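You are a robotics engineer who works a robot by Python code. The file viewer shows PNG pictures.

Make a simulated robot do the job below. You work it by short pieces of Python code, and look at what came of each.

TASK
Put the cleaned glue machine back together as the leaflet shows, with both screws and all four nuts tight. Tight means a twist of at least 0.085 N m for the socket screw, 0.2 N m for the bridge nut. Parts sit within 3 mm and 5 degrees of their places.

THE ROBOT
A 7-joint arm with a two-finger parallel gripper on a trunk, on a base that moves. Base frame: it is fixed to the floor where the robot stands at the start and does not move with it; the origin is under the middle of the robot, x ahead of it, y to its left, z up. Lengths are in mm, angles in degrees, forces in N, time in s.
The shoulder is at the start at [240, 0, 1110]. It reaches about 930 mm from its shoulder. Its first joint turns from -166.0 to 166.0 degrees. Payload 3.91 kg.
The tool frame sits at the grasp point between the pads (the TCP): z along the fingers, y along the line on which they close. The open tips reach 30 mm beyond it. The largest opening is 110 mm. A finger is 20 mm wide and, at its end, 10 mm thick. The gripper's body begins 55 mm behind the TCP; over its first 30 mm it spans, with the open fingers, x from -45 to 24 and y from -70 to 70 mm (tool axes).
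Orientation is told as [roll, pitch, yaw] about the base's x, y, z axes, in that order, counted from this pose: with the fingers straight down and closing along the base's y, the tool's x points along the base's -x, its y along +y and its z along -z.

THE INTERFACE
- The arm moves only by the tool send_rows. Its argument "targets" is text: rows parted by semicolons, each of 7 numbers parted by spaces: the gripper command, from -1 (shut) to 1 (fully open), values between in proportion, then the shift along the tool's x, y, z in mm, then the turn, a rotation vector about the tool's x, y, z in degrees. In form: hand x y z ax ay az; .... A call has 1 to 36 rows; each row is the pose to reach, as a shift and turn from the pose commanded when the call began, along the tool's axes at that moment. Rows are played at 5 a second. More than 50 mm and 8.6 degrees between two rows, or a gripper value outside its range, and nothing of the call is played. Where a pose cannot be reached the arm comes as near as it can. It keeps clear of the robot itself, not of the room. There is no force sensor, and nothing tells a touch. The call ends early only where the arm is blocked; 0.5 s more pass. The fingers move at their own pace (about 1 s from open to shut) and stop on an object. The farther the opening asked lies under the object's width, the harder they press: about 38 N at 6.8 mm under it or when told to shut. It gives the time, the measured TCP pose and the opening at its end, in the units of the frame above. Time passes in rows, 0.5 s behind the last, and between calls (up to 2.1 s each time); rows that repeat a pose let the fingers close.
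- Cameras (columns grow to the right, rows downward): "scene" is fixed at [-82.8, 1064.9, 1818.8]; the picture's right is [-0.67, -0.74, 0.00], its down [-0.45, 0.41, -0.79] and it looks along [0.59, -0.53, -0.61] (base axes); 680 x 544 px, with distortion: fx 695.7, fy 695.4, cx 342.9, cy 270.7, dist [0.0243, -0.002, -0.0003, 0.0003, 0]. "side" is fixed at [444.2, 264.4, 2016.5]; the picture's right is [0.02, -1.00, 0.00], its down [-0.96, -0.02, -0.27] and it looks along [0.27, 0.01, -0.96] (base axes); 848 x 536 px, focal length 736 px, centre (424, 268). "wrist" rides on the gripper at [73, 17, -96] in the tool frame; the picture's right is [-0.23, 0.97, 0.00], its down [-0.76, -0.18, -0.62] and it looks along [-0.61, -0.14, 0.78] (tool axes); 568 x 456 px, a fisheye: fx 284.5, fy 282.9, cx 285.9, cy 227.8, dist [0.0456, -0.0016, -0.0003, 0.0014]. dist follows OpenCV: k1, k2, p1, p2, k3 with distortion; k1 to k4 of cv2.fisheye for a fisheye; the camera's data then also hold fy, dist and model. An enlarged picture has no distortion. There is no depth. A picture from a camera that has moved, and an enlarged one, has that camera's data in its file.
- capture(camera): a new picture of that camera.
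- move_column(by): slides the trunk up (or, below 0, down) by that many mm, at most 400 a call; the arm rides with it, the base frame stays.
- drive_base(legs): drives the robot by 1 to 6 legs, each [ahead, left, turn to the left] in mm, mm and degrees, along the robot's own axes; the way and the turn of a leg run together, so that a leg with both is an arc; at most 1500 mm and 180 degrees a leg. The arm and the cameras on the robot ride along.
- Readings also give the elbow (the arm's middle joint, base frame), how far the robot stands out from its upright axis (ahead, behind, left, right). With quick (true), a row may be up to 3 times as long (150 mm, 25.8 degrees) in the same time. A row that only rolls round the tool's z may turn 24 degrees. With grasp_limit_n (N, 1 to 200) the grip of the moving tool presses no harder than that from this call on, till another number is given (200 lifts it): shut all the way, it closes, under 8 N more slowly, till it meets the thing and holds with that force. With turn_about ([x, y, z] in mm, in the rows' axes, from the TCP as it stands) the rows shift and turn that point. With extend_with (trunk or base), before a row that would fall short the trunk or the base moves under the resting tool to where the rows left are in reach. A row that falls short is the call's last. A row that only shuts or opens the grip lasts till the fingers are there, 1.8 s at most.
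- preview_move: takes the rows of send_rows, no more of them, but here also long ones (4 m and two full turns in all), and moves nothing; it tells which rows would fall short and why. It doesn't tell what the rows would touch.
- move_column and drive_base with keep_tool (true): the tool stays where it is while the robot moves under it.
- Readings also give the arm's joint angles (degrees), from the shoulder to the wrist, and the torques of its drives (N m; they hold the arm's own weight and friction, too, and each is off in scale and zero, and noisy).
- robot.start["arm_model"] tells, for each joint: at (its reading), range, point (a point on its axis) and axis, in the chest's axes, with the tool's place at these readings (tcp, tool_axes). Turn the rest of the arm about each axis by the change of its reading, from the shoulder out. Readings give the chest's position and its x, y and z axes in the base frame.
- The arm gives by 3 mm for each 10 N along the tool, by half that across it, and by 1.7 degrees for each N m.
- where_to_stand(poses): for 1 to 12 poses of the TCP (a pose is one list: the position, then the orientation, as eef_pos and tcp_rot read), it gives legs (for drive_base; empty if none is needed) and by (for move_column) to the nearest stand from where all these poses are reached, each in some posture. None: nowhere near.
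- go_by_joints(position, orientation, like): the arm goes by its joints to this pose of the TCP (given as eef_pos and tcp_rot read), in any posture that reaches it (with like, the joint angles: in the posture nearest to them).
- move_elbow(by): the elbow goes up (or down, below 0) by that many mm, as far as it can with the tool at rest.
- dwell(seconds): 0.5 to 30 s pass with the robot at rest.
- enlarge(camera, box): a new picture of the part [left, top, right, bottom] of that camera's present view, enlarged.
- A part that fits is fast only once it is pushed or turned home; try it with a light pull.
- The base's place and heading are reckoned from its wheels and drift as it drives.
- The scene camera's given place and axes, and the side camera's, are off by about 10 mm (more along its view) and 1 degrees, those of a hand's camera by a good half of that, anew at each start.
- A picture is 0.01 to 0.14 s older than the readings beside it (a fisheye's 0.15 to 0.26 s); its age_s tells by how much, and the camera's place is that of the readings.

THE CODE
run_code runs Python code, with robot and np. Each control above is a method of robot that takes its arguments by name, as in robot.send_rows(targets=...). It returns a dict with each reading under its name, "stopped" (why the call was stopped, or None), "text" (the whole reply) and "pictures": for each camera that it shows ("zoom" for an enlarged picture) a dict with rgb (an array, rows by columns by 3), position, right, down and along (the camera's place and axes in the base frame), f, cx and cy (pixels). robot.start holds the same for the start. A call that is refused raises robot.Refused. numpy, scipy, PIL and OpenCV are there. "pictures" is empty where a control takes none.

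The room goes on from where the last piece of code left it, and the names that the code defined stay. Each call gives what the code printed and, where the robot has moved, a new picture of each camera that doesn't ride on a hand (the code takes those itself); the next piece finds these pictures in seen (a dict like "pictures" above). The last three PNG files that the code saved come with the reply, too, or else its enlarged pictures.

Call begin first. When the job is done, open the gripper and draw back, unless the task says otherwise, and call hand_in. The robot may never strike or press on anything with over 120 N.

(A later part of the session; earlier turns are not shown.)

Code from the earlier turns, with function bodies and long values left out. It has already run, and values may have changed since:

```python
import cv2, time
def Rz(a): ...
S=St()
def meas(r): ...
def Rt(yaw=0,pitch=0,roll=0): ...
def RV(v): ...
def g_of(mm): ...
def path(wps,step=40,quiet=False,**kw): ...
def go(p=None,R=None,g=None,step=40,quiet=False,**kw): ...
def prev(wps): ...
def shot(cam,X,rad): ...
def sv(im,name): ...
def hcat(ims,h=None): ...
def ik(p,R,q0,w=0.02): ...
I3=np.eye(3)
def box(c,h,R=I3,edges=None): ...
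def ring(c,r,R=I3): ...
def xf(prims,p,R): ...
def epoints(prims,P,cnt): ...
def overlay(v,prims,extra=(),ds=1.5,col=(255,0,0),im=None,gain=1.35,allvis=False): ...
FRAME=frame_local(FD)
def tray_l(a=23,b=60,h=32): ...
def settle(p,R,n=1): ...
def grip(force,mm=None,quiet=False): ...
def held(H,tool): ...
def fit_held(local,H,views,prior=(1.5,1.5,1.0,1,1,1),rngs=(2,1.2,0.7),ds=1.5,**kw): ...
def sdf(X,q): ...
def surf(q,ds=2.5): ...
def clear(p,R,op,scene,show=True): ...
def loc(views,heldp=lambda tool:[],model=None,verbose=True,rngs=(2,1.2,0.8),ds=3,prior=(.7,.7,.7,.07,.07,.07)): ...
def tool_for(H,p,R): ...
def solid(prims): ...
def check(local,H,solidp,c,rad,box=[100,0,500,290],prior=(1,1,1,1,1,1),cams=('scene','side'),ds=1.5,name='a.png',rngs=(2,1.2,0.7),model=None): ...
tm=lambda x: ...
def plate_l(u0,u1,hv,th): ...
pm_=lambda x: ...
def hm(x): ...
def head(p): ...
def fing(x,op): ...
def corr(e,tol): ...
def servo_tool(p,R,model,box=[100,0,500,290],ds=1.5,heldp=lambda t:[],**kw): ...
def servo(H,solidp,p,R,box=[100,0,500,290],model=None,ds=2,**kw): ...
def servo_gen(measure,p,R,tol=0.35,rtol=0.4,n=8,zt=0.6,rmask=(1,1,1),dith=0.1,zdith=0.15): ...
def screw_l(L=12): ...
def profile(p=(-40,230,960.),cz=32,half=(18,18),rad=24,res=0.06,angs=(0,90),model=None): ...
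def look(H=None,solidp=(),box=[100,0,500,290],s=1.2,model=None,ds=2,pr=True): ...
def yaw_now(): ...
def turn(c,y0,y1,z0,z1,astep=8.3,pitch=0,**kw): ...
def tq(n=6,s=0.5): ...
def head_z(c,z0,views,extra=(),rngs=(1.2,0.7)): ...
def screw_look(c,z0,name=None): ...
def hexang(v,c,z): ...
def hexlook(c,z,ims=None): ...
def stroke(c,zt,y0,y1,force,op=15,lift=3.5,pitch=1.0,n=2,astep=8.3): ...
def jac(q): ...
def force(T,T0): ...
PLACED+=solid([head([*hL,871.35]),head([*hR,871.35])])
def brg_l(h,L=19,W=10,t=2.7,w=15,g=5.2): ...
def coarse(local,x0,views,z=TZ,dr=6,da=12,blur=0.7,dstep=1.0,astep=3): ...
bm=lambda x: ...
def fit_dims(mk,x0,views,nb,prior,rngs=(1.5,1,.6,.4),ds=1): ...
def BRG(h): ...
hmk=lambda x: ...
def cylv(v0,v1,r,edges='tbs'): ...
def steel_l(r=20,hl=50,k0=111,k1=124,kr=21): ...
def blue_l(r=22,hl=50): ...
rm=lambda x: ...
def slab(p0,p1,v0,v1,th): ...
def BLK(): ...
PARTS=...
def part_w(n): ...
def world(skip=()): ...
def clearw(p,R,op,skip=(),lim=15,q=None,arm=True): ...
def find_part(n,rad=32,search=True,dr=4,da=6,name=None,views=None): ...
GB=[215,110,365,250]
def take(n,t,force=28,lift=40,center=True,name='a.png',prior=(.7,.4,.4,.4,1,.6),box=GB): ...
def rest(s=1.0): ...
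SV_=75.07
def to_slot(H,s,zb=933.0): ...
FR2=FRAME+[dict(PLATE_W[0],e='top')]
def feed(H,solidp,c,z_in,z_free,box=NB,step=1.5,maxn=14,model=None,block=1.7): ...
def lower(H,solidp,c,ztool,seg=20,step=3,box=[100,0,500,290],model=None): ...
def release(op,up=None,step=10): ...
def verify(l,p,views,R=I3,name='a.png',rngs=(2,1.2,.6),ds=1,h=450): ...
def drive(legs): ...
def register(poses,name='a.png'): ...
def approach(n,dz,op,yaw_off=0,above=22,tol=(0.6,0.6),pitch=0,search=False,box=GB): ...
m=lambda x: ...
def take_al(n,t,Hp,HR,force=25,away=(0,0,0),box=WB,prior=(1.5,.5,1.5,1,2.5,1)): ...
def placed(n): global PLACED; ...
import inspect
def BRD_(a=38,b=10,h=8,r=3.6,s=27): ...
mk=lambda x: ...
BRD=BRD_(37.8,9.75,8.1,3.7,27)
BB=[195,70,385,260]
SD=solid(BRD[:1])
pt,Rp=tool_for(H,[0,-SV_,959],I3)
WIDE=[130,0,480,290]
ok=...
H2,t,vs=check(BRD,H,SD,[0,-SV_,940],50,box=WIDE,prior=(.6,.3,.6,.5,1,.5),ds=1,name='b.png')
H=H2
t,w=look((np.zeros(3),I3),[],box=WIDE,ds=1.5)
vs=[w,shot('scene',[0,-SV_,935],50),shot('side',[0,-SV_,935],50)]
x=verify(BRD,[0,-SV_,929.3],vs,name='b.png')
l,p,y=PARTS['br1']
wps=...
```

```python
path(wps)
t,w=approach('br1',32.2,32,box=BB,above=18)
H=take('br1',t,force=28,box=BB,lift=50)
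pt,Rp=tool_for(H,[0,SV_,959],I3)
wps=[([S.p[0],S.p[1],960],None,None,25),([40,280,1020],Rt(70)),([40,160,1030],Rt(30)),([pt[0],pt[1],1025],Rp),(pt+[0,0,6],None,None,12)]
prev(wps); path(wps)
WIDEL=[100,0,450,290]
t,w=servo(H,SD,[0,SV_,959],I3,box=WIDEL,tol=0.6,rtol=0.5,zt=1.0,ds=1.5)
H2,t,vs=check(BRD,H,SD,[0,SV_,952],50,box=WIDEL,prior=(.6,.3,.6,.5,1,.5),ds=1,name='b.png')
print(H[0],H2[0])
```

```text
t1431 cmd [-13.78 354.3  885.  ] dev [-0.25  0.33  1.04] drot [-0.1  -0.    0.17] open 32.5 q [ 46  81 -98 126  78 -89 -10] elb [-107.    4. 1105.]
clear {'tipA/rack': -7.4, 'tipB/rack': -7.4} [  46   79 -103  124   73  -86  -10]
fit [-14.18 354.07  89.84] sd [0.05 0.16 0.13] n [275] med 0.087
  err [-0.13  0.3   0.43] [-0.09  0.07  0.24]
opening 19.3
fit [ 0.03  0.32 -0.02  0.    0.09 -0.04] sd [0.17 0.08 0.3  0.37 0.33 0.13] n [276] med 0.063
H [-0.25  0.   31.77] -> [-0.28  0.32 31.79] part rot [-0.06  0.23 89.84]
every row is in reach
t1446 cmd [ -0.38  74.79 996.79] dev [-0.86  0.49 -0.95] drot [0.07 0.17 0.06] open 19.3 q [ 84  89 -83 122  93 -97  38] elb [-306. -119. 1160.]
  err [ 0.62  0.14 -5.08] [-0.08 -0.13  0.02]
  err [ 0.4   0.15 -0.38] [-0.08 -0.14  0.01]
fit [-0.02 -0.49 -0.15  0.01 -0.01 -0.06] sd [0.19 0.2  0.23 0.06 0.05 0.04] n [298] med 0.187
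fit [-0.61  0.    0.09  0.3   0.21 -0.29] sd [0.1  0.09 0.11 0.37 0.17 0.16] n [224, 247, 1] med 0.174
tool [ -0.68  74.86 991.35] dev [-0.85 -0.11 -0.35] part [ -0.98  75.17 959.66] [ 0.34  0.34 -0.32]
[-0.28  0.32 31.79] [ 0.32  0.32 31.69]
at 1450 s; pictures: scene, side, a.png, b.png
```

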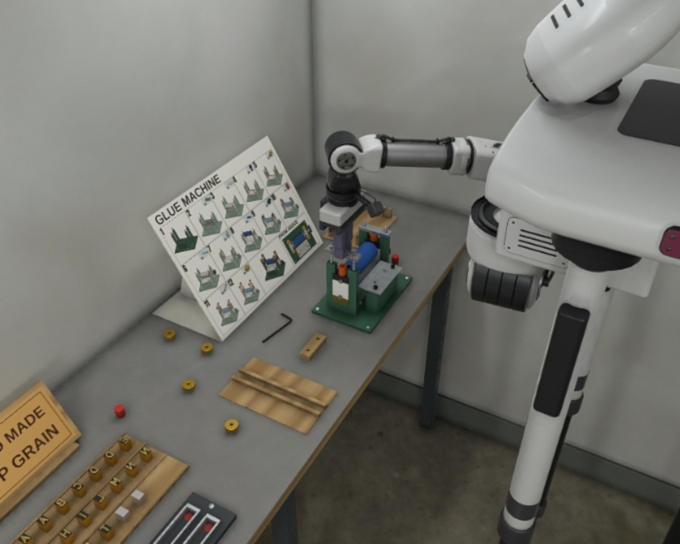

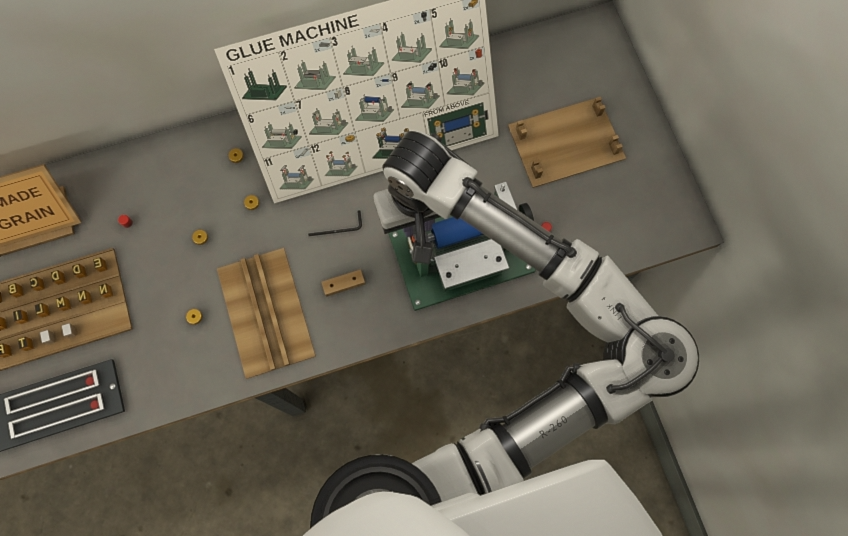

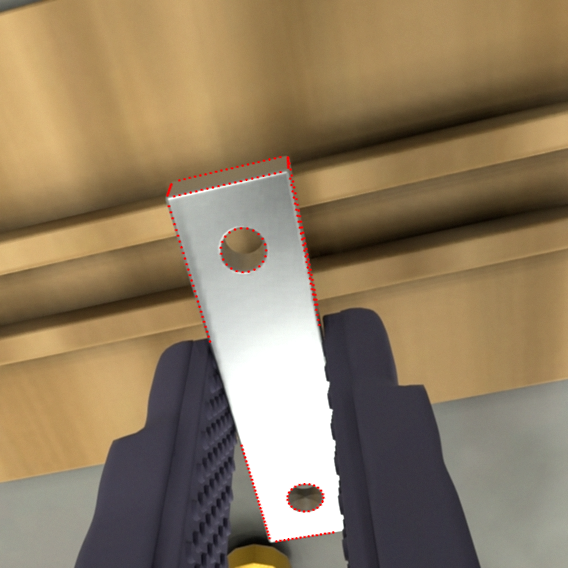

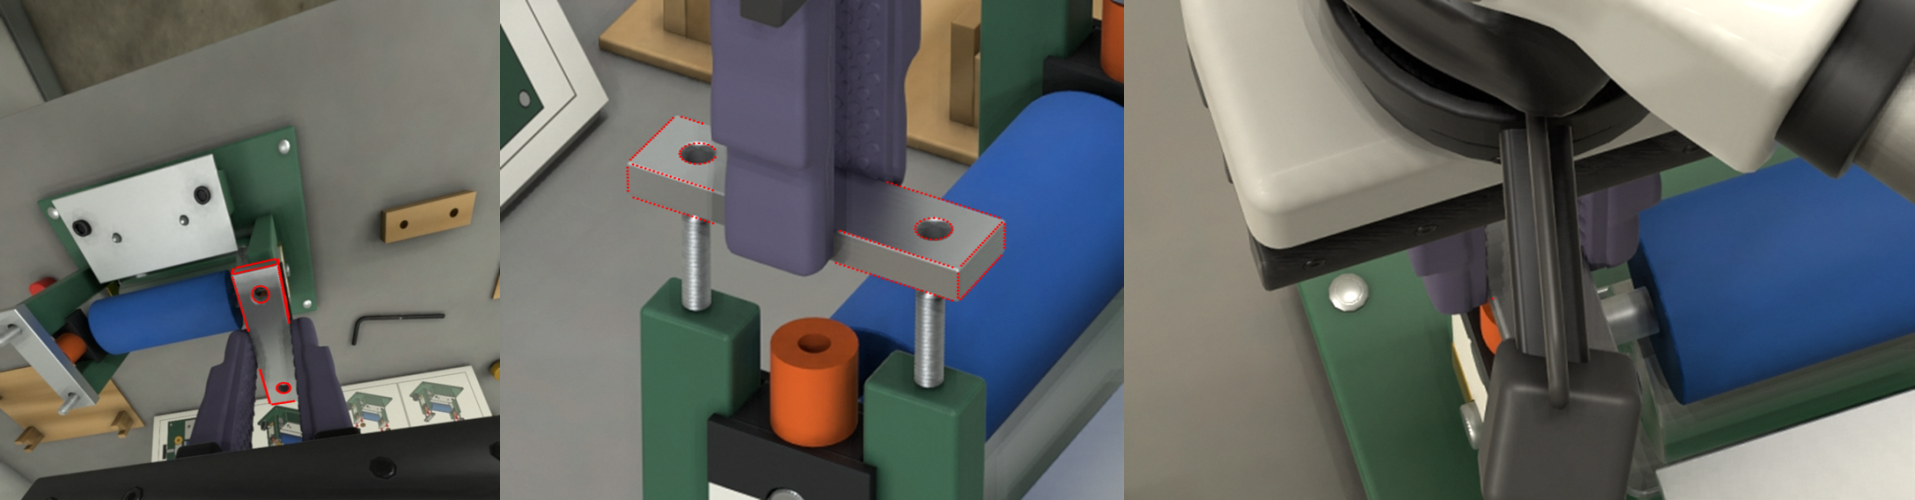

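```python
H=H2
t,w=servo(H,SD,[0,SV_,956],I3,box=WIDEL,tol=0.4,rtol=0.4,zt=1.0,ds=1.5)
ok,t=feed(H,SD,[0,SV_],948,954.3,box=WIDEL); print(ok)
if ok: ok,t=lower(H,SD,[0,SV_],932+H[0][2],seg=9,step=2,box=WIDEL)
H2,t,vs=check(BRD,H,SD,[0,SV_,940],50,box=WIDEL,prior=(.6,.3,.6,.5,1,.5),ds=1,name='b.png')
```

```text
err [ 1.01  0.15 -3.48] [-0.37 -0.35  0.3 ]
  err [-0.36  0.2  -0.41] [-0.18  0.36  0.31]
  part [  0.43  -0.14 955.  ] lag 0.11 rot [ 0.14 -0.34 -0.3 ]
  part [  0.29  -0.2  953.27] lag -0.18 rot [ 0.17 -0.27 -0.34]
  part [  0.2   -0.23 951.94] lag -0.01 rot [ 0.17 -0.34 -0.31]
  part [  0.24  -0.11 950.58] lag 0.13 rot [ 0.12 -0.35 -0.35]
  part [  0.21  -0.22 948.93] lag -0.01 rot [ 0.16 -0.34 -0.32]
  part [  0.26  -0.26 947.03] lag -0.42 rot [ 0.16 -0.34 -0.35]
True
tool [  0.01  74.96 969.21] dev [-0.27 -0.79 -1.02] drot [ 0.26 -0.13 -0.36] part [  0.12  75.14 937.52] op 19.2
tool [ -0.01  75.69 964.54] dev [-0.24 -0.03 -0.18] drot [ 0.21 -0.15 -0.36] part [  0.11  75.84 932.84] op 19.2
fit [-0.33  0.15  0.13  0.01  0.06  0.01] sd [0.14 0.12 0.2  0.04 0.05 0.04] n [340] med 0.183
fit [ 0.1  -0.09  0.29  0.05 -0.13  0.08] sd [0.09 0.08 0.11 0.37 0.17 0.14] n [197, 233, 7] med 0.105
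tool [ -0.02  75.79 964.6 ] dev [-0.25  0.07 -0.12] part [  0.21  75.85 933.19] [ 0.1  -0.57 -0.27]
at 1468 s; pictures: scene, side, b.png
```

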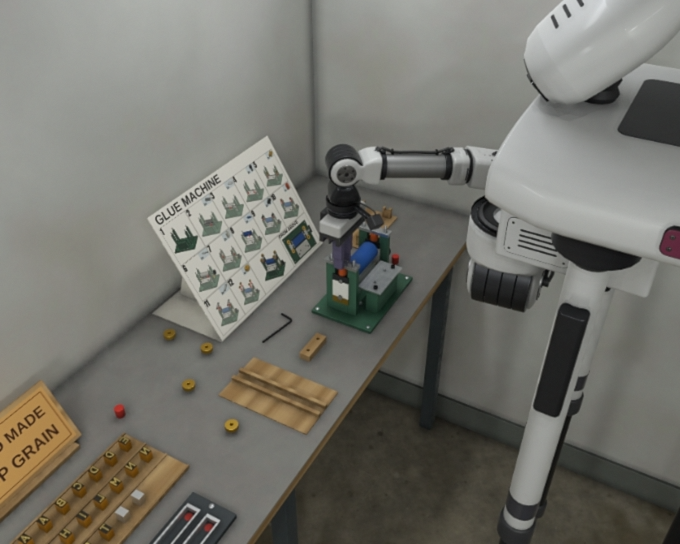

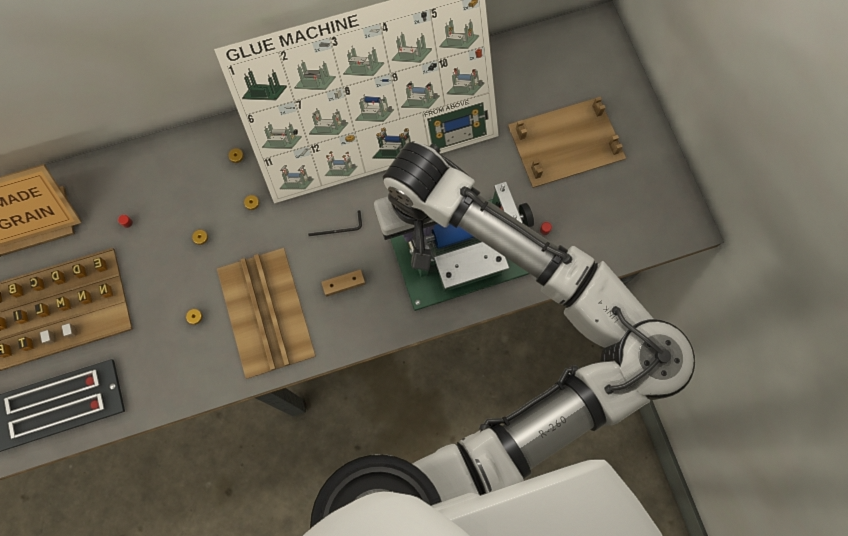

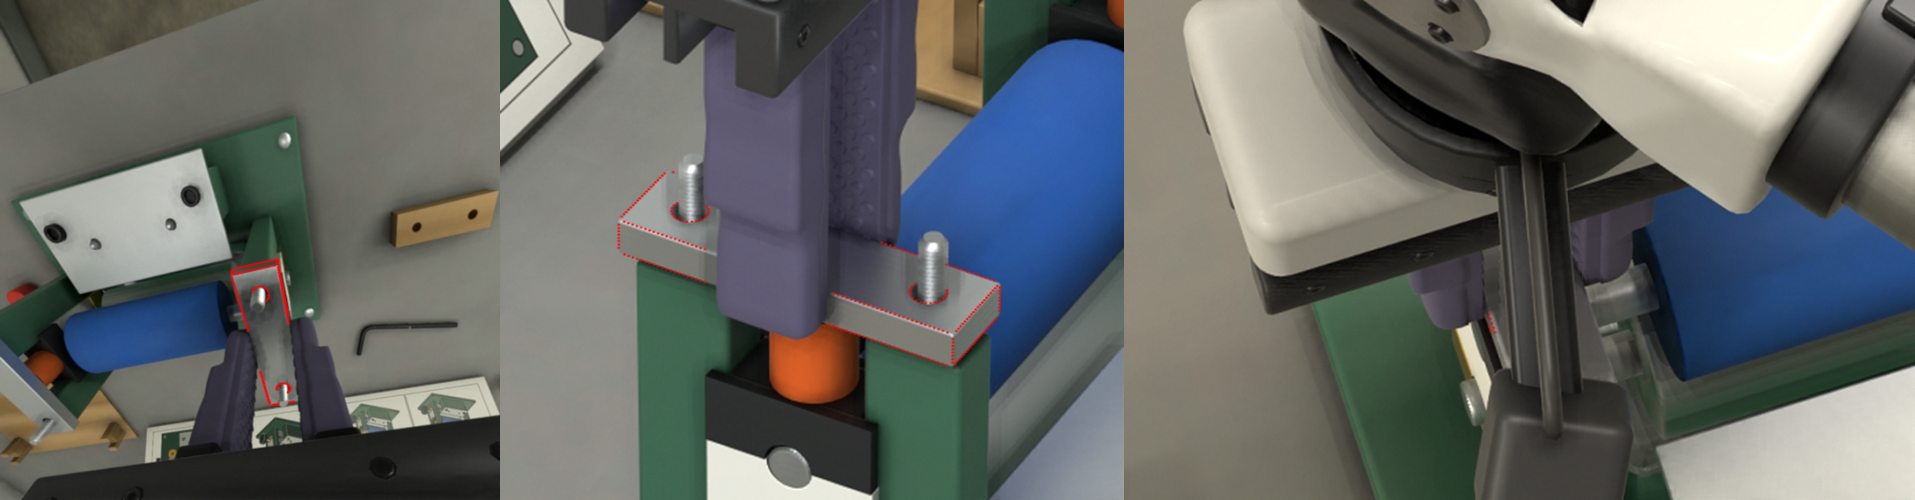

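```python
H=H2
for d in (3.2,1.3):
    go(S.p+[0,-0.35,-d],step=1.2,quiet=True); t,w=look(H,SD,box=WIDEL,ds=1.5); print(S.last['joint torques'])
path([(None,None,g_of(30)),(None,)],quiet=True); rest(0.8)
path([(S.p+[0,0,12],None,None,3),([S.p[0],S.p[1],1015],None,None,20)],quiet=True)
t,w=look(box=WIDEL,ds=1.5); vs=[w,shot('scene',[0,SV_,935],50),shot('side',[0,SV_,935],50)]
for q in vs: q.tool=t
x=verify(BRD,[0,SV_,929.3],vs,name='b.png')
PARTS['br1'][1]=np.array([0,SV_,929.3])+x[:3]; PARTS['br1'][2]=0; PARTS['br1'][0]=BRD[:1]; placed('br1')
ims=[]
for cam in ('scene','side'):
    ims.append(hcat([overlay(shot(cam,PARTS[n][1]+[0,0,8],20),[]) for n in ('nut1','nut2','nut3','nut4')],380))
wd=min(i.shape[1] for i in ims)
sv(np.vstack([i[:,:wd] for i in ims]),'a.png')
```

```text
tool [  0.16  75.48 961.84] dev [-0.07  0.11  0.32] drot [ 0.31  0.03 -0.35] part [  0.28  75.6  930.43] op 19.2
[-0.04, 13.01, 7.78, 0.45, -0.01, -0.12, -0.02]
tool [  0.3   75.34 961.27] dev [0.07 0.32 1.05] drot [ 0.37  0.21 -0.38] part [  0.32  75.49 929.87] op 19.2
[0.39, 12.9, 6.76, 0.14, -0.4, -0.12, -0.07]
tool [  -0.09   74.77 1016.38] dev [-0.32 -0.25  1.38] drot [-0.02 -0.18  0.16] op 30.2
fit [ 0.59  0.06  0.14 -1.08  0.    0.24] sd [0.09 0.06 0.09 0.38 0.17 0.11] n [310, 328, 0] med 0.105
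Traceback (most recent call last):
  File "code144", line 12, in <module>
    ims.append(hcat([overlay(shot(cam,PARTS[n][1]+[0,0,8],20),[]) for n in ('nut1','nut2','nut3','nut4')],380))
                     ~~~~~~~^^^^^^^^^^^^^^^^^^^^^^^^^^^^^^^^^^^^^
  File "code25", line 99, in overlay
    X,T=epoints(prims,P,ecount(prims,ds)); ok=visible(X,P,list(prims)+list(extra)+occl(v))|allvis; ok&=(X-P)@v.pose()[1][:,2]>1
        ~~~~~~~^^^^^^^^^^^^^^^^^^^^^^^^^^
  File "code25", line 31, in epoints
    return np.vstack(Xs),np.vstack(Ts)
           ~~~~~~~~~^^^^
ValueError: need at least one array to concatenate
at 1477 s; pictures: scene, side, b.png
```

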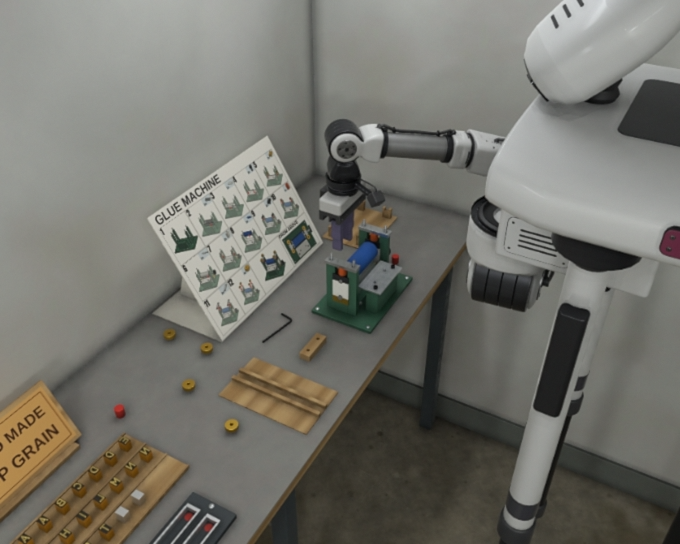

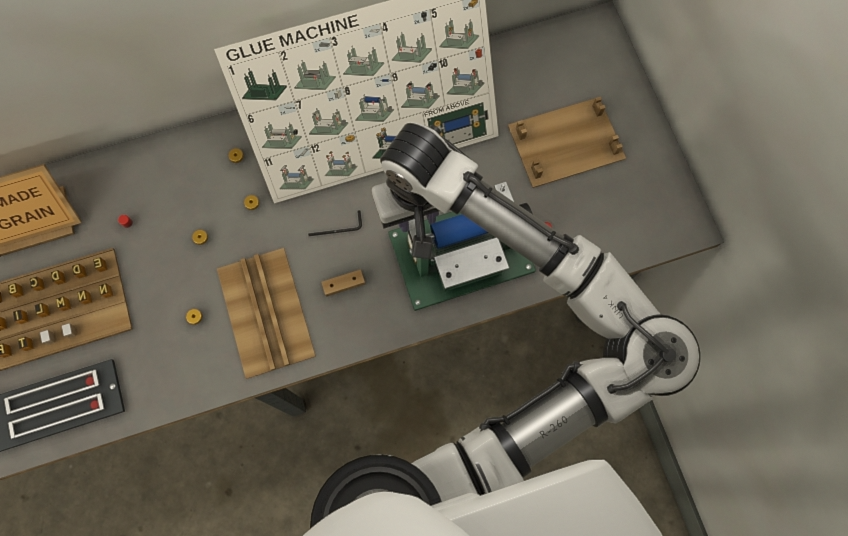

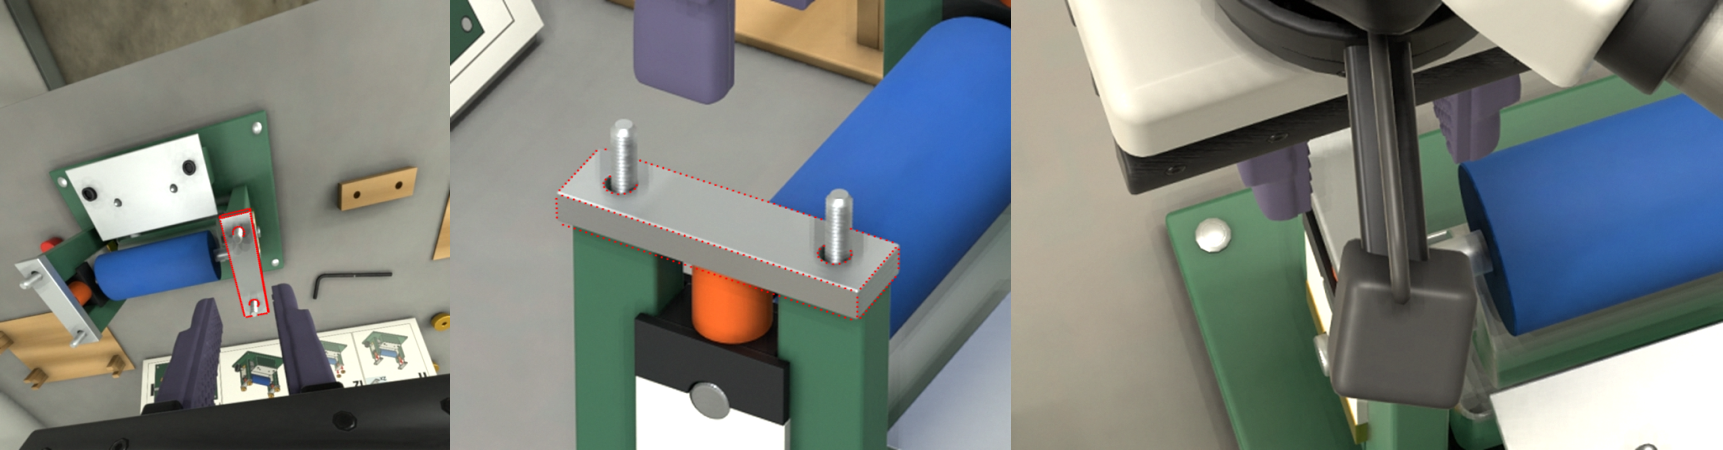

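```python
p=PARTS['nut1'][1]
wps=[([50,180,1030],Rt(20),g_of(40)),([40,380,1000],Rt(30)),([p[0],p[1],950],Rt(30)),([p[0],p[1],865],None,None,25)]
prev(wps); path(wps); rest(1.2)
V=[shot('wrist',p+[0,0,8],20)]; V[0].pose()
go([p[0]-45,p[1]-25,860],Rt(30),quiet=True); rest(1.2); V.append(shot('wrist',p+[0,0,8],20)); V[1].pose()
V2=[shot('scene',p+[0,0,8],20),shot('scene',PARTS['nut2'][1]+[0,0,8],20)]
sv(hcat([np.clip(q.rgb*1.4,0,255).astype(np.uint8) for q in V+V2],470),'a.png')
```

```text
every row is in reach
t1480 cmd [ 16. 465. 865.] dev [ 1.79 -0.34  0.24] drot [0.   0.   0.07] open 40.3 q [ 26  83 -98 111  80 -85  56] elb [ -40.  111. 1111.]
at 1484 s; pictures: scene, side
```

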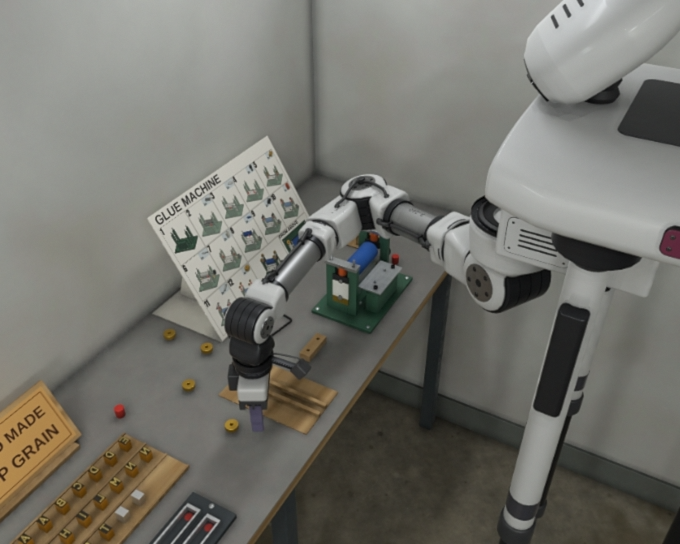

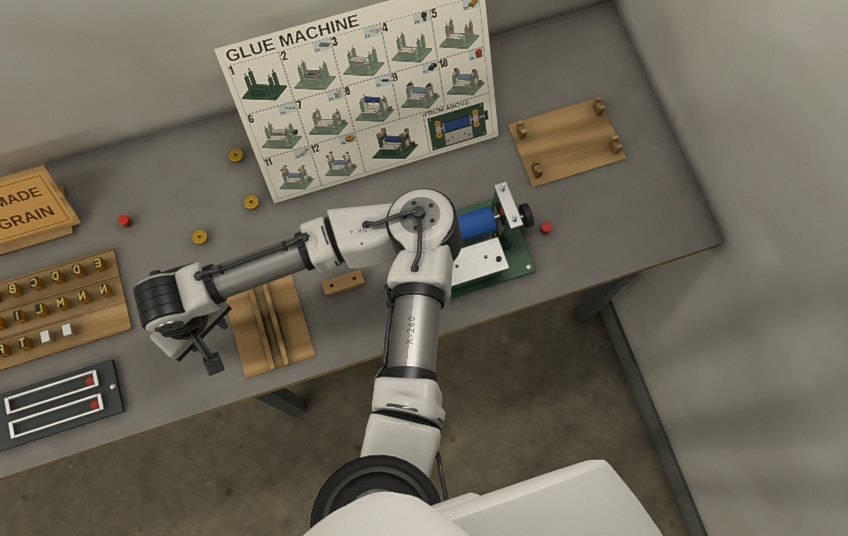

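```python
_sv=sv
def sv(im,name):
    if im.shape[1]>1980: im=cv2.resize(im,(1980,int(im.shape[0]*1980/im.shape[1])),interpolation=cv2.INTER_AREA)
    _sv(im,name)
def pic(q,g=1.4): return np.clip(q.rgb*g,0,255).astype(np.uint8)
sv(hcat([pic(q) for q in V+V2],470),'a.png')
```

```text
at 1484 s; pictures: a.png
```

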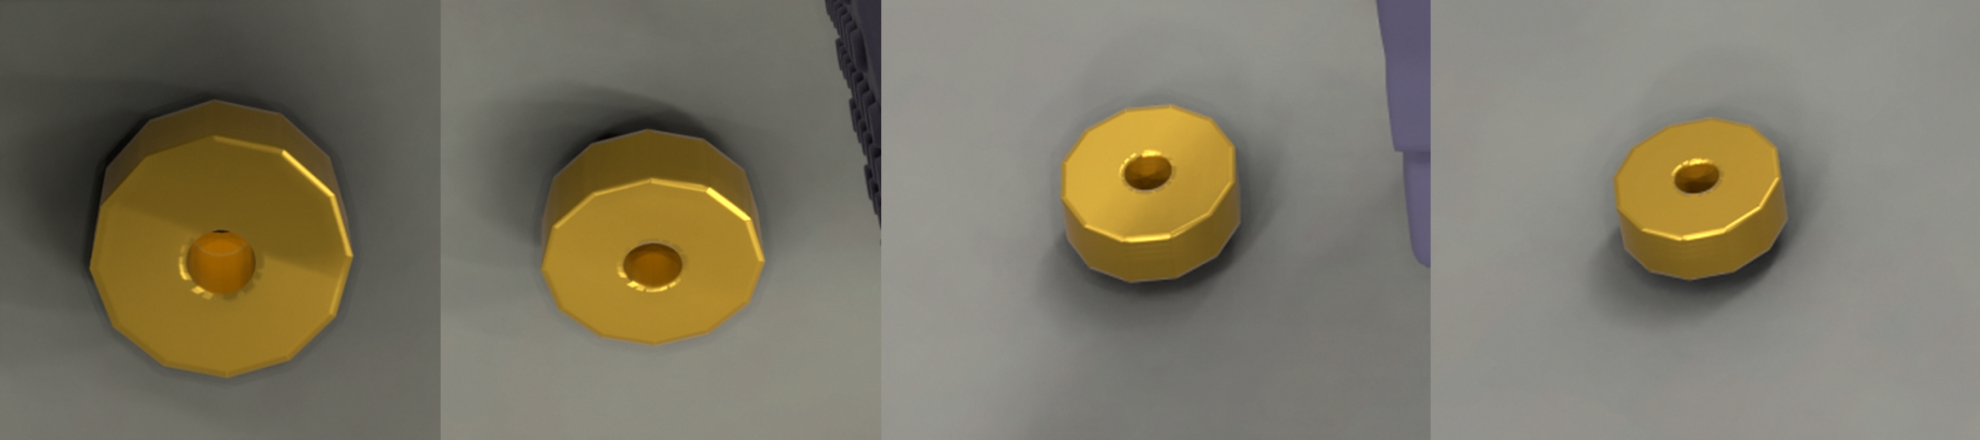

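```python
src=inspect.getsource(epoints).replace("if q['e']=='vert' and a<2: continue","if q['e']=='vert' and a<2: continue\n                if q['e']=='end' and a!=1: continue")
exec(src,globals())
def NUT_(a=12.,h=10.,z1=14.,r=3.1): return [box([0,0,z1-h/2],[a,a*np.tan(np.pi/12),h/2],Rz(30*k),edges='end') for k in range(6)]+[ring([0,0,z1],r)]
for yy,dd in [(80,(0,0,858)),(-20,(-10,0,858))]:
    go([p[0]+dd[0],p[1]+dd[1],dd[2]],Rt(yy),quiet=True); rest(1.3); w=shot('wrist',p+[0,0,8],20); w.pose(); V.append(w)
x0=coarse(NUT_(),[p[0],p[1],0],V[:1],z=798.3,dr=5,da=15,astep=2,dstep=0.7); print(x0)
mk=lambda x:xf(NUT_(x[4],x[5],x[3],x[6]),np.array([x[0],x[1],798.3]),Rz(x[2]))
x=fit_dims(mk,[*x0,14,12,10,3.1],V,7,[3,3,5,2,1,2,.5],rngs=(2,1.5,1,.6,.4),ds=0.8)
print(x)
sv(hcat([overlay(q,mk(x),ds=1,gain=1.3) for q in V],470),'a.png')
```

```text
[ 16.6 464.9   5. ]
fit [ 16.32 464.61   5.84  15.56  12.33   8.94   3.33   0.37  -0.25   0.02  -0.37   0.53   0.06   0.18  -0.51  -0.19  -0.15   0.26  -0.03] sd [0.73 0.53 1.09 1.14 0.1  0.2  0.07 0.52 0.5  0.48 0.65 0.54 0.47 0.6  0.63 0.47 0.53 0.7  0.47] n [168, 168, 160, 161] med 0.016
[ 16.32 464.61   5.84  15.56  12.33   8.94   3.33]
at 1491 s; pictures: scene, side, a.png
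```

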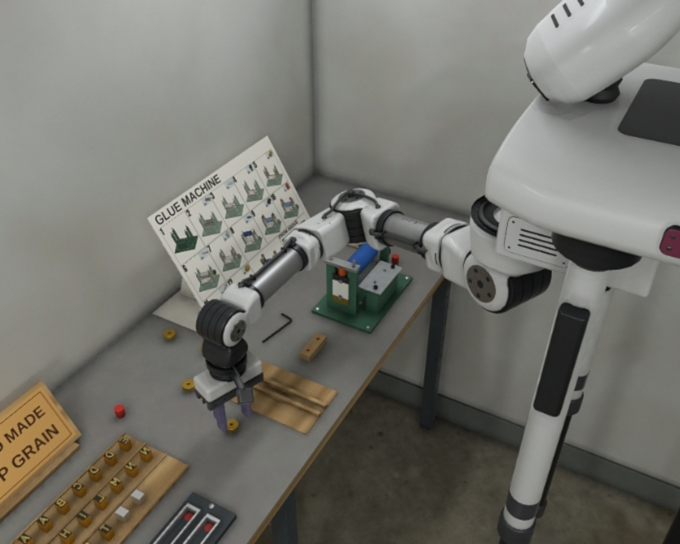

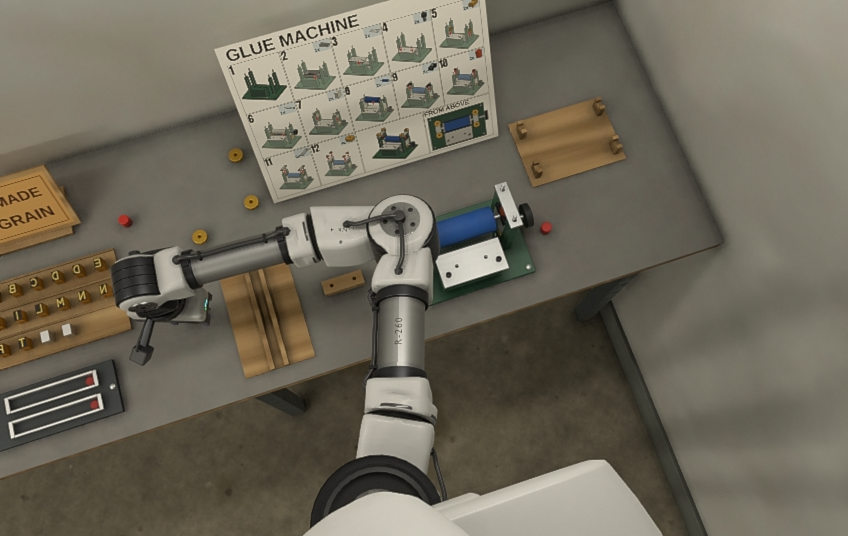

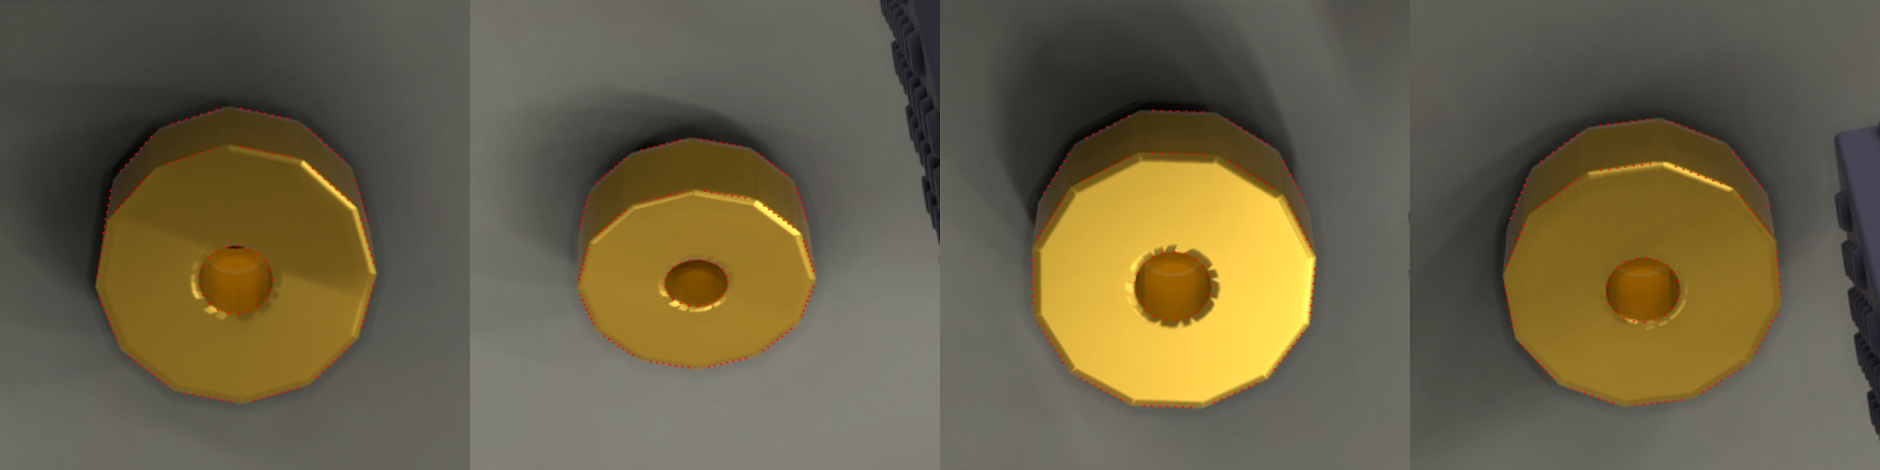

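```python
NUT=NUT_(12.48,9.05,14,3.37)
for n in ('nut1','nut2','nut3','nut4'): PARTS[n][0]=NUT
PARTS['nut1'][1][:2]=x[:2]; PARTS['nut1'][2]=x[2]+30
def approach_n(n,dz=34.8,op=36,above=20,pitch=0,box=GB):
    l,p,y=PARTS[n]; Rg=Rt(y,pitch); pg=p+[0,0,dz-30]-Rg[:,2]*30; clearw(pg,Rg,op,[n])
    path([([pg[0],pg[1],max(S.p[2],pg[2]+above)],Rg,g_of(op)),(pg+[0,0,above],None,None,25)],quiet=True); rest(1.2)
    find_part(n,search=False,rad=22)
    l,p,y=PARTS[n]; Rg=Rt(y,pitch); pg=p+[0,0,dz-30]-Rg[:,2]*30; go(pg,Rg,step=8,quiet=True)
    return servo_tool(pg,Rg,part_w(n),box=box,ds=0.8,tol=(0.45,0.45),zt=0.6)
t,w=approach_n('nut1')
H=take('nut1',t,force=20,lift=40,prior=(.5,.3,.4,.4,.7,1))
c=held(H,meas(S.last))[0]
sv(hcat([overlay(shot('scene',c+[0,0,8],22),xf(NUT,*held(H,meas(S.last))))],500),'b.png')
```

```text
clear {'tipA/table': 4.3, 'tipB/table': 4.3} [  26   82 -102  110   78  -81   50]
fit [ 16.86 464.99  35.79] sd [0.08 0.07 2.08] n [147] med 0.021
  err [-0.17 -0.51  0.85] [ 0.06  0.02 -0.09]
  err [-0.77  0.37  0.11] [ 0.03 -0.01 -0.11]
  err [-0.78  0.38  0.07] [ 0.04 -0.01 -0.11]
  err [ 0.64  0.04 -0.05] [ 0.04 -0.07 -0.09]
  err [ 0.52  0.27 -0.05] [-0.37 -0.28  0.42]
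opening 22.9
fit [-0.07 -0.05 -0.04  0.02 -0.03  0.15] sd [0.24 0.13 0.33 0.38 0.61 0.97] n [111] med 0.085
H [-0.59 -0.   34.85] -> [-0.51 -0.05 34.89] part rot [ 0.01 -0.14 35.86]
at 1509 s; pictures: scene, side, a.png, b.png
```

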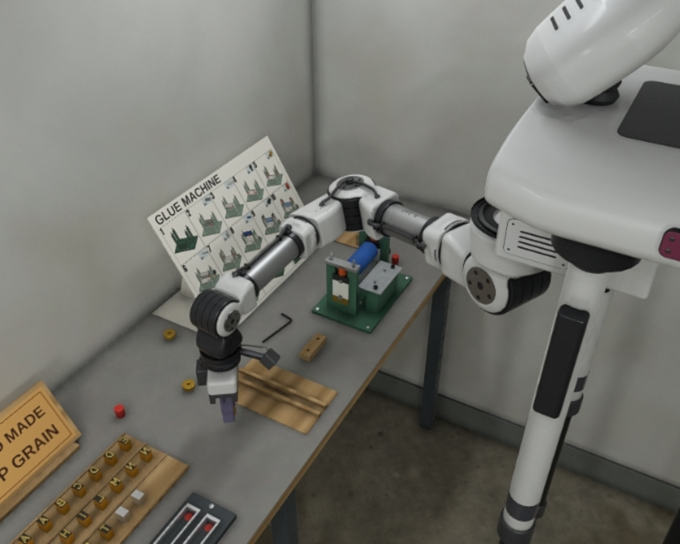

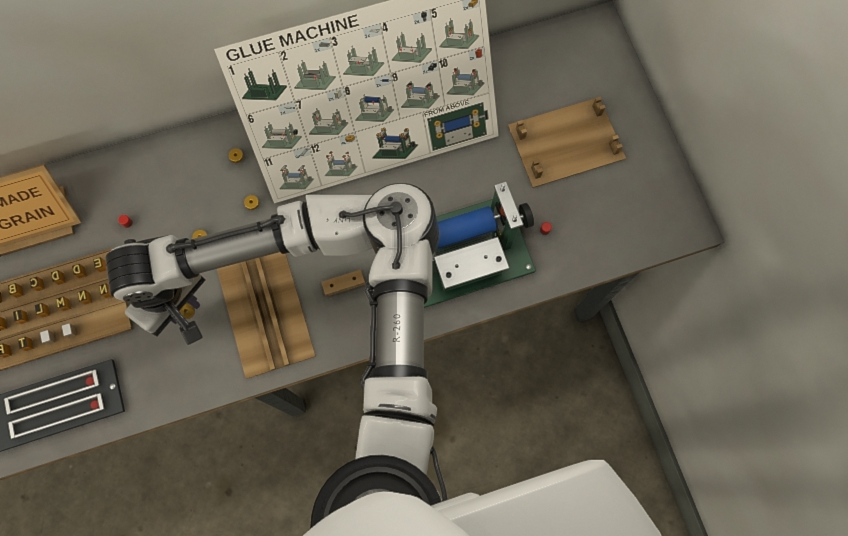

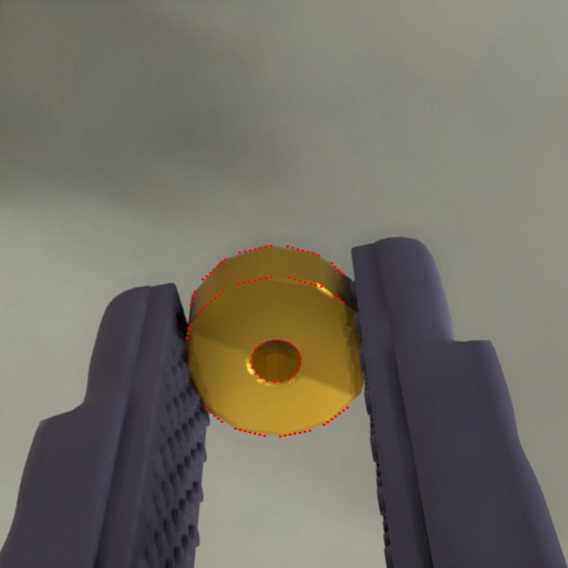

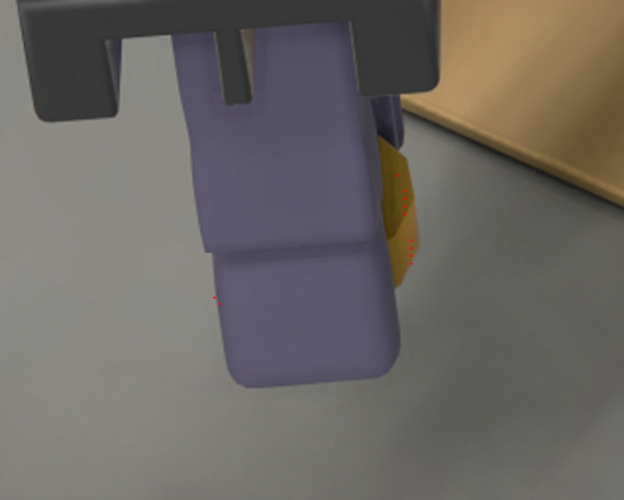

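```python
SN=solid(NUT[:6])
STUD={'RF':(27,-SV_),'RN':(-27,-SV_),'LF':(27,SV_),'LN':(-27,SV_)}
def yawR(H,yaw): return Rt(yaw)@H[1]      # part orientation with an upright tool
def upright(H,yaw):
    Rn=Rt(yaw)@H[1]; z=Rn[:,2]; ax=np.cross(z,[0,0,1.]); return RV(np.degrees(ax))@Rn
c=STUD['RF']; Y=120
pt,Rp=tool_for(H,[*c,961],upright(H,Y))
wps=[([S.p[0],S.p[1],950],None,None,25),([40,380,1010],Rt(50)),([50,180,1030],Rt(90)),([pt[0],pt[1],1025],Rp),(pt+[0,0,4],None,None,12)]
prev(wps); path(wps)
FULL=[90,0,480,290]
t,w=servo(H,SN,[*c,961],upright(H,Y),box=FULL,tol=0.7,rtol=0.5,zt=1.0,ds=1.5,rmask=(1,1,0))
H2,t,vs=check(NUT,H,SN,[*c,962],28,box=FULL,prior=(1,.5,1,.5,.7,1),ds=0.8,name='b.png')
print(H[0],H2[0])
```

```text
every row is in reach
t1514 cmd [ 27.44 -75.39 999.89] dev [-1.25 -0.44 -1.35] drot [ 0.02 -0.16 -0.03] open 22.9 q [  87   90  -82  101   91  -98 -107] elb [-328. -121. 1154.]
  err [ 1.07 -0.01 -1.79] [ 0.14  0.08 -0.  ]
  err [ 0.27 -0.41 -0.72] [-0.36 -0.12 -0.  ]
fit [-0.47  0.23 -0.88 -0.02  0.04  0.04] sd [0.16 0.21 0.34 0.06 0.05 0.05] n [290] med 0.42
fit [-0.75  0.09  1.15 -0.03  0.05  0.15] sd [0.13 0.14 0.09 0.43 0.43 0.95] n [120, 123, 8] med 0.179
tool [ 27.25 -75.44 997.08] dev [-1.31  0.04 -1.01] part [ 27.06 -75.6  963.35] [  0.24  -0.35 120.86]
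[-0.51 -0.05 34.89] [ 0.24  0.04 33.74]
at 1517 s; pictures: scene, side, b.png
```

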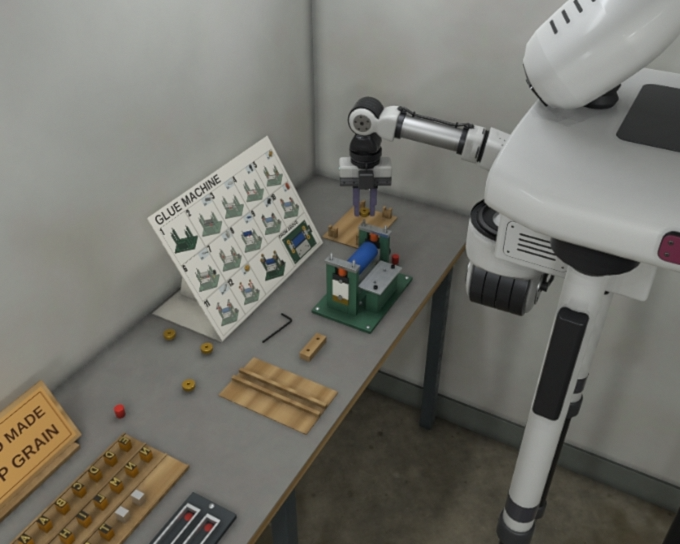

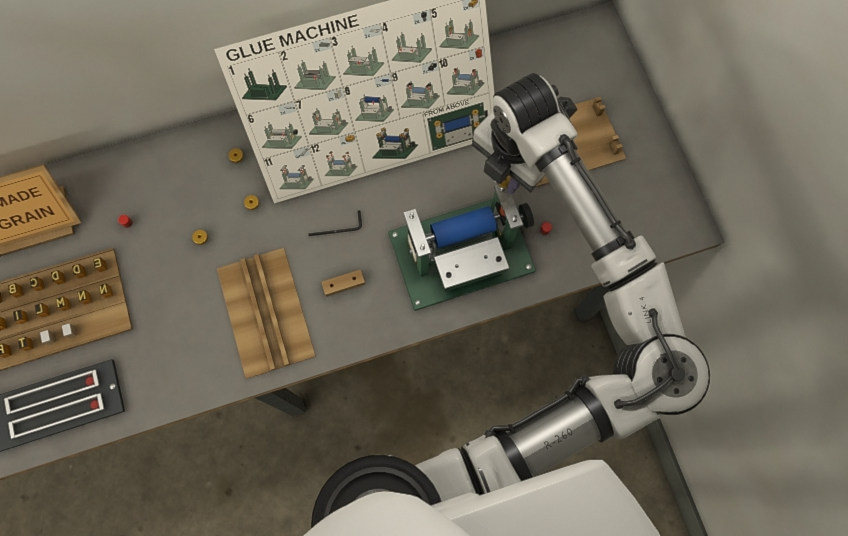

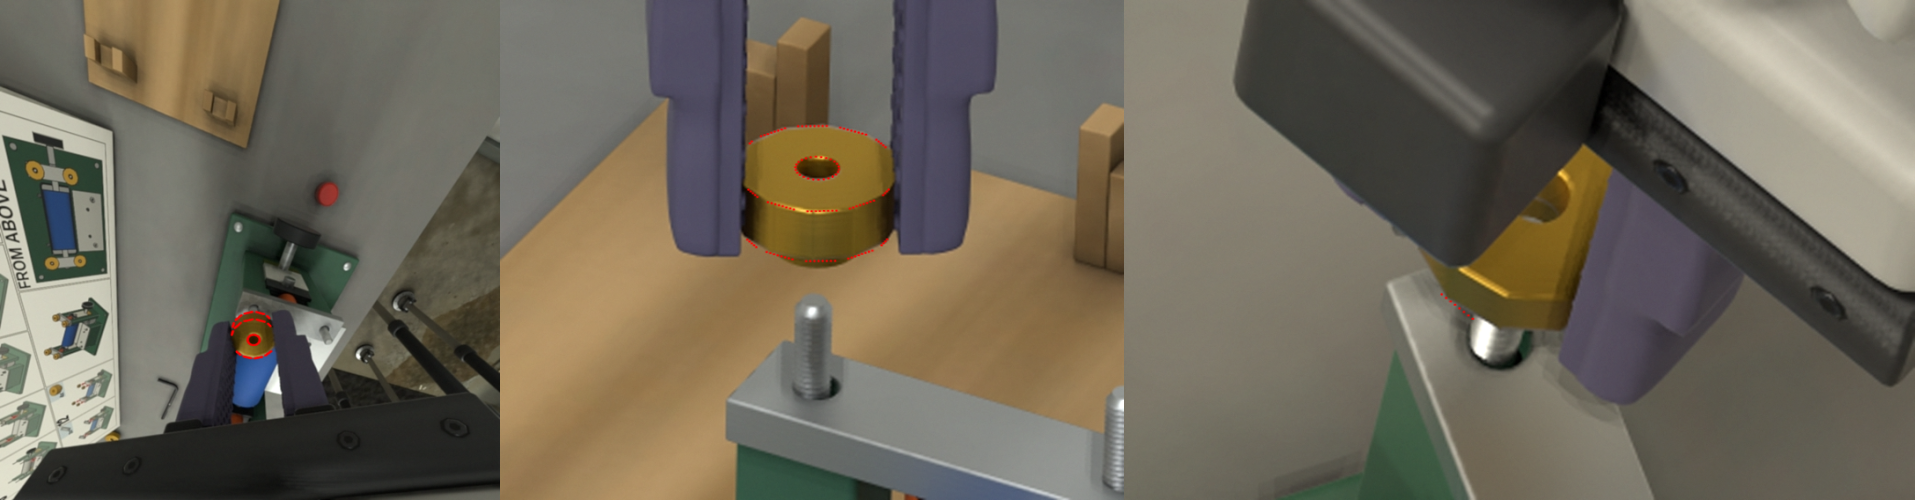

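```python
H=H2; ims=[]; Hs=[]
p0=S.p.copy()
for Y in (30,-30,-60,0):
    path([(p0,Rt(Y))],quiet=True); rest(1.2)
    H2,t,vs=check(NUT,H,SN,[*c,962],28,box=FULL,prior=(1,.5,1,.5,.7,1),ds=0.8,name=None); print(Y,H2[0],'meas',meas(S.last)[0]); Hs.append(H2)
    ims.append(hcat([overlay(q,xf(NUT,*held(H2,t))+([] if q.cam!='wrist' else FR2),extra=FRAME+PLACED,ds=1.5) for q in vs],330) if hasattr(vs[0],'cam') else hcat([overlay(q,xf(NUT,*held(H2,t)),extra=FRAME+PLACED,ds=1.5) for q in vs],330))
wd=min(i.shape[1] for i in ims)
sv(np.vstack([i[:,:wd] for i in ims]),'a.png')
```

```text
fit [ 0.29 -1.26  0.07 -0.04  0.05 -0.03] sd [0.17 0.19 0.23 0.05 0.05 0.04] n [343] med 0.241
fit [ 0.01  0.14 -0.64  0.07  0.33  0.17] sd [0.16 0.17 0.2  0.47 0.53 0.96] n [122, 41, 32] med 0.209
tool [ 28.52 -76.59 997.65] dev [-0.03 -1.11 -0.44] part [ 28.19 -76.35 963.27] [-0.17  0.2  30.91]
30 [ 0.24  0.18 34.38] meas [ 29.13 -75.57 997.14]
fit [-0.43  0.08 -0.82 -0.01  0.04 -0.01] sd [0.16 0.18 0.29 0.06 0.05 0.04] n [235] med 0.153
fit [-0.27  0.16 -0.12  0.04 -0.04  0.24] sd [0.21 0.15 0.19 0.44 0.47 0.95] n [122, 93, 28] med 0.166
tool [ 28.54 -75.76 996.7 ] dev [-0.02 -0.28 -1.39] part [ 28.08 -75.29 962.84] [ -0.4    0.31 -28.91]
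-30 [ 0.51  0.2  33.86] meas [ 28.65 -76.04 996.34]
fit [-0.6  -0.35  0.01 -0.03  0.07 -0.06] sd [0.16 0.21 0.34 0.06 0.05 0.04] n [240] med 0.213
fit [ 0.43 -0.15 -0.29  0.1  -0.24  0.2 ] sd [0.16 0.13 0.15 0.43 0.44 0.94] n [120, 123, 84] med 0.185
tool [ 28.68 -75.85 997.3 ] dev [ 0.13 -0.37 -0.79] part [ 28.6  -76.02 963.27] [ -0.45   0.19 -59.07]
-60 [-0.19 -0.11 34.03] meas [ 29.42 -75.35 996.54]
fit [-0.18 -0.29 -0.33 -0.01  0.04 -0.06] sd [0.17 0.17 0.25 0.05 0.05 0.04] n [266] med 0.187
fit [-0.05  0.08 -0.22  0.02 -0.1   0.19] sd [0.19 0.17 0.25 0.46 0.57 0.96] n [122, 46, 38] med 0.228
tool [ 28.63 -76.23 997.67] dev [ 0.08 -0.75 -0.42] part [ 28.26 -76.07 963.72] [-0.39  0.05  0.67]
0 [ 0.29  0.12 33.96] meas [ 28.27 -76.54 997.94]
at 1528 s; pictures: scene, side, a.png
```

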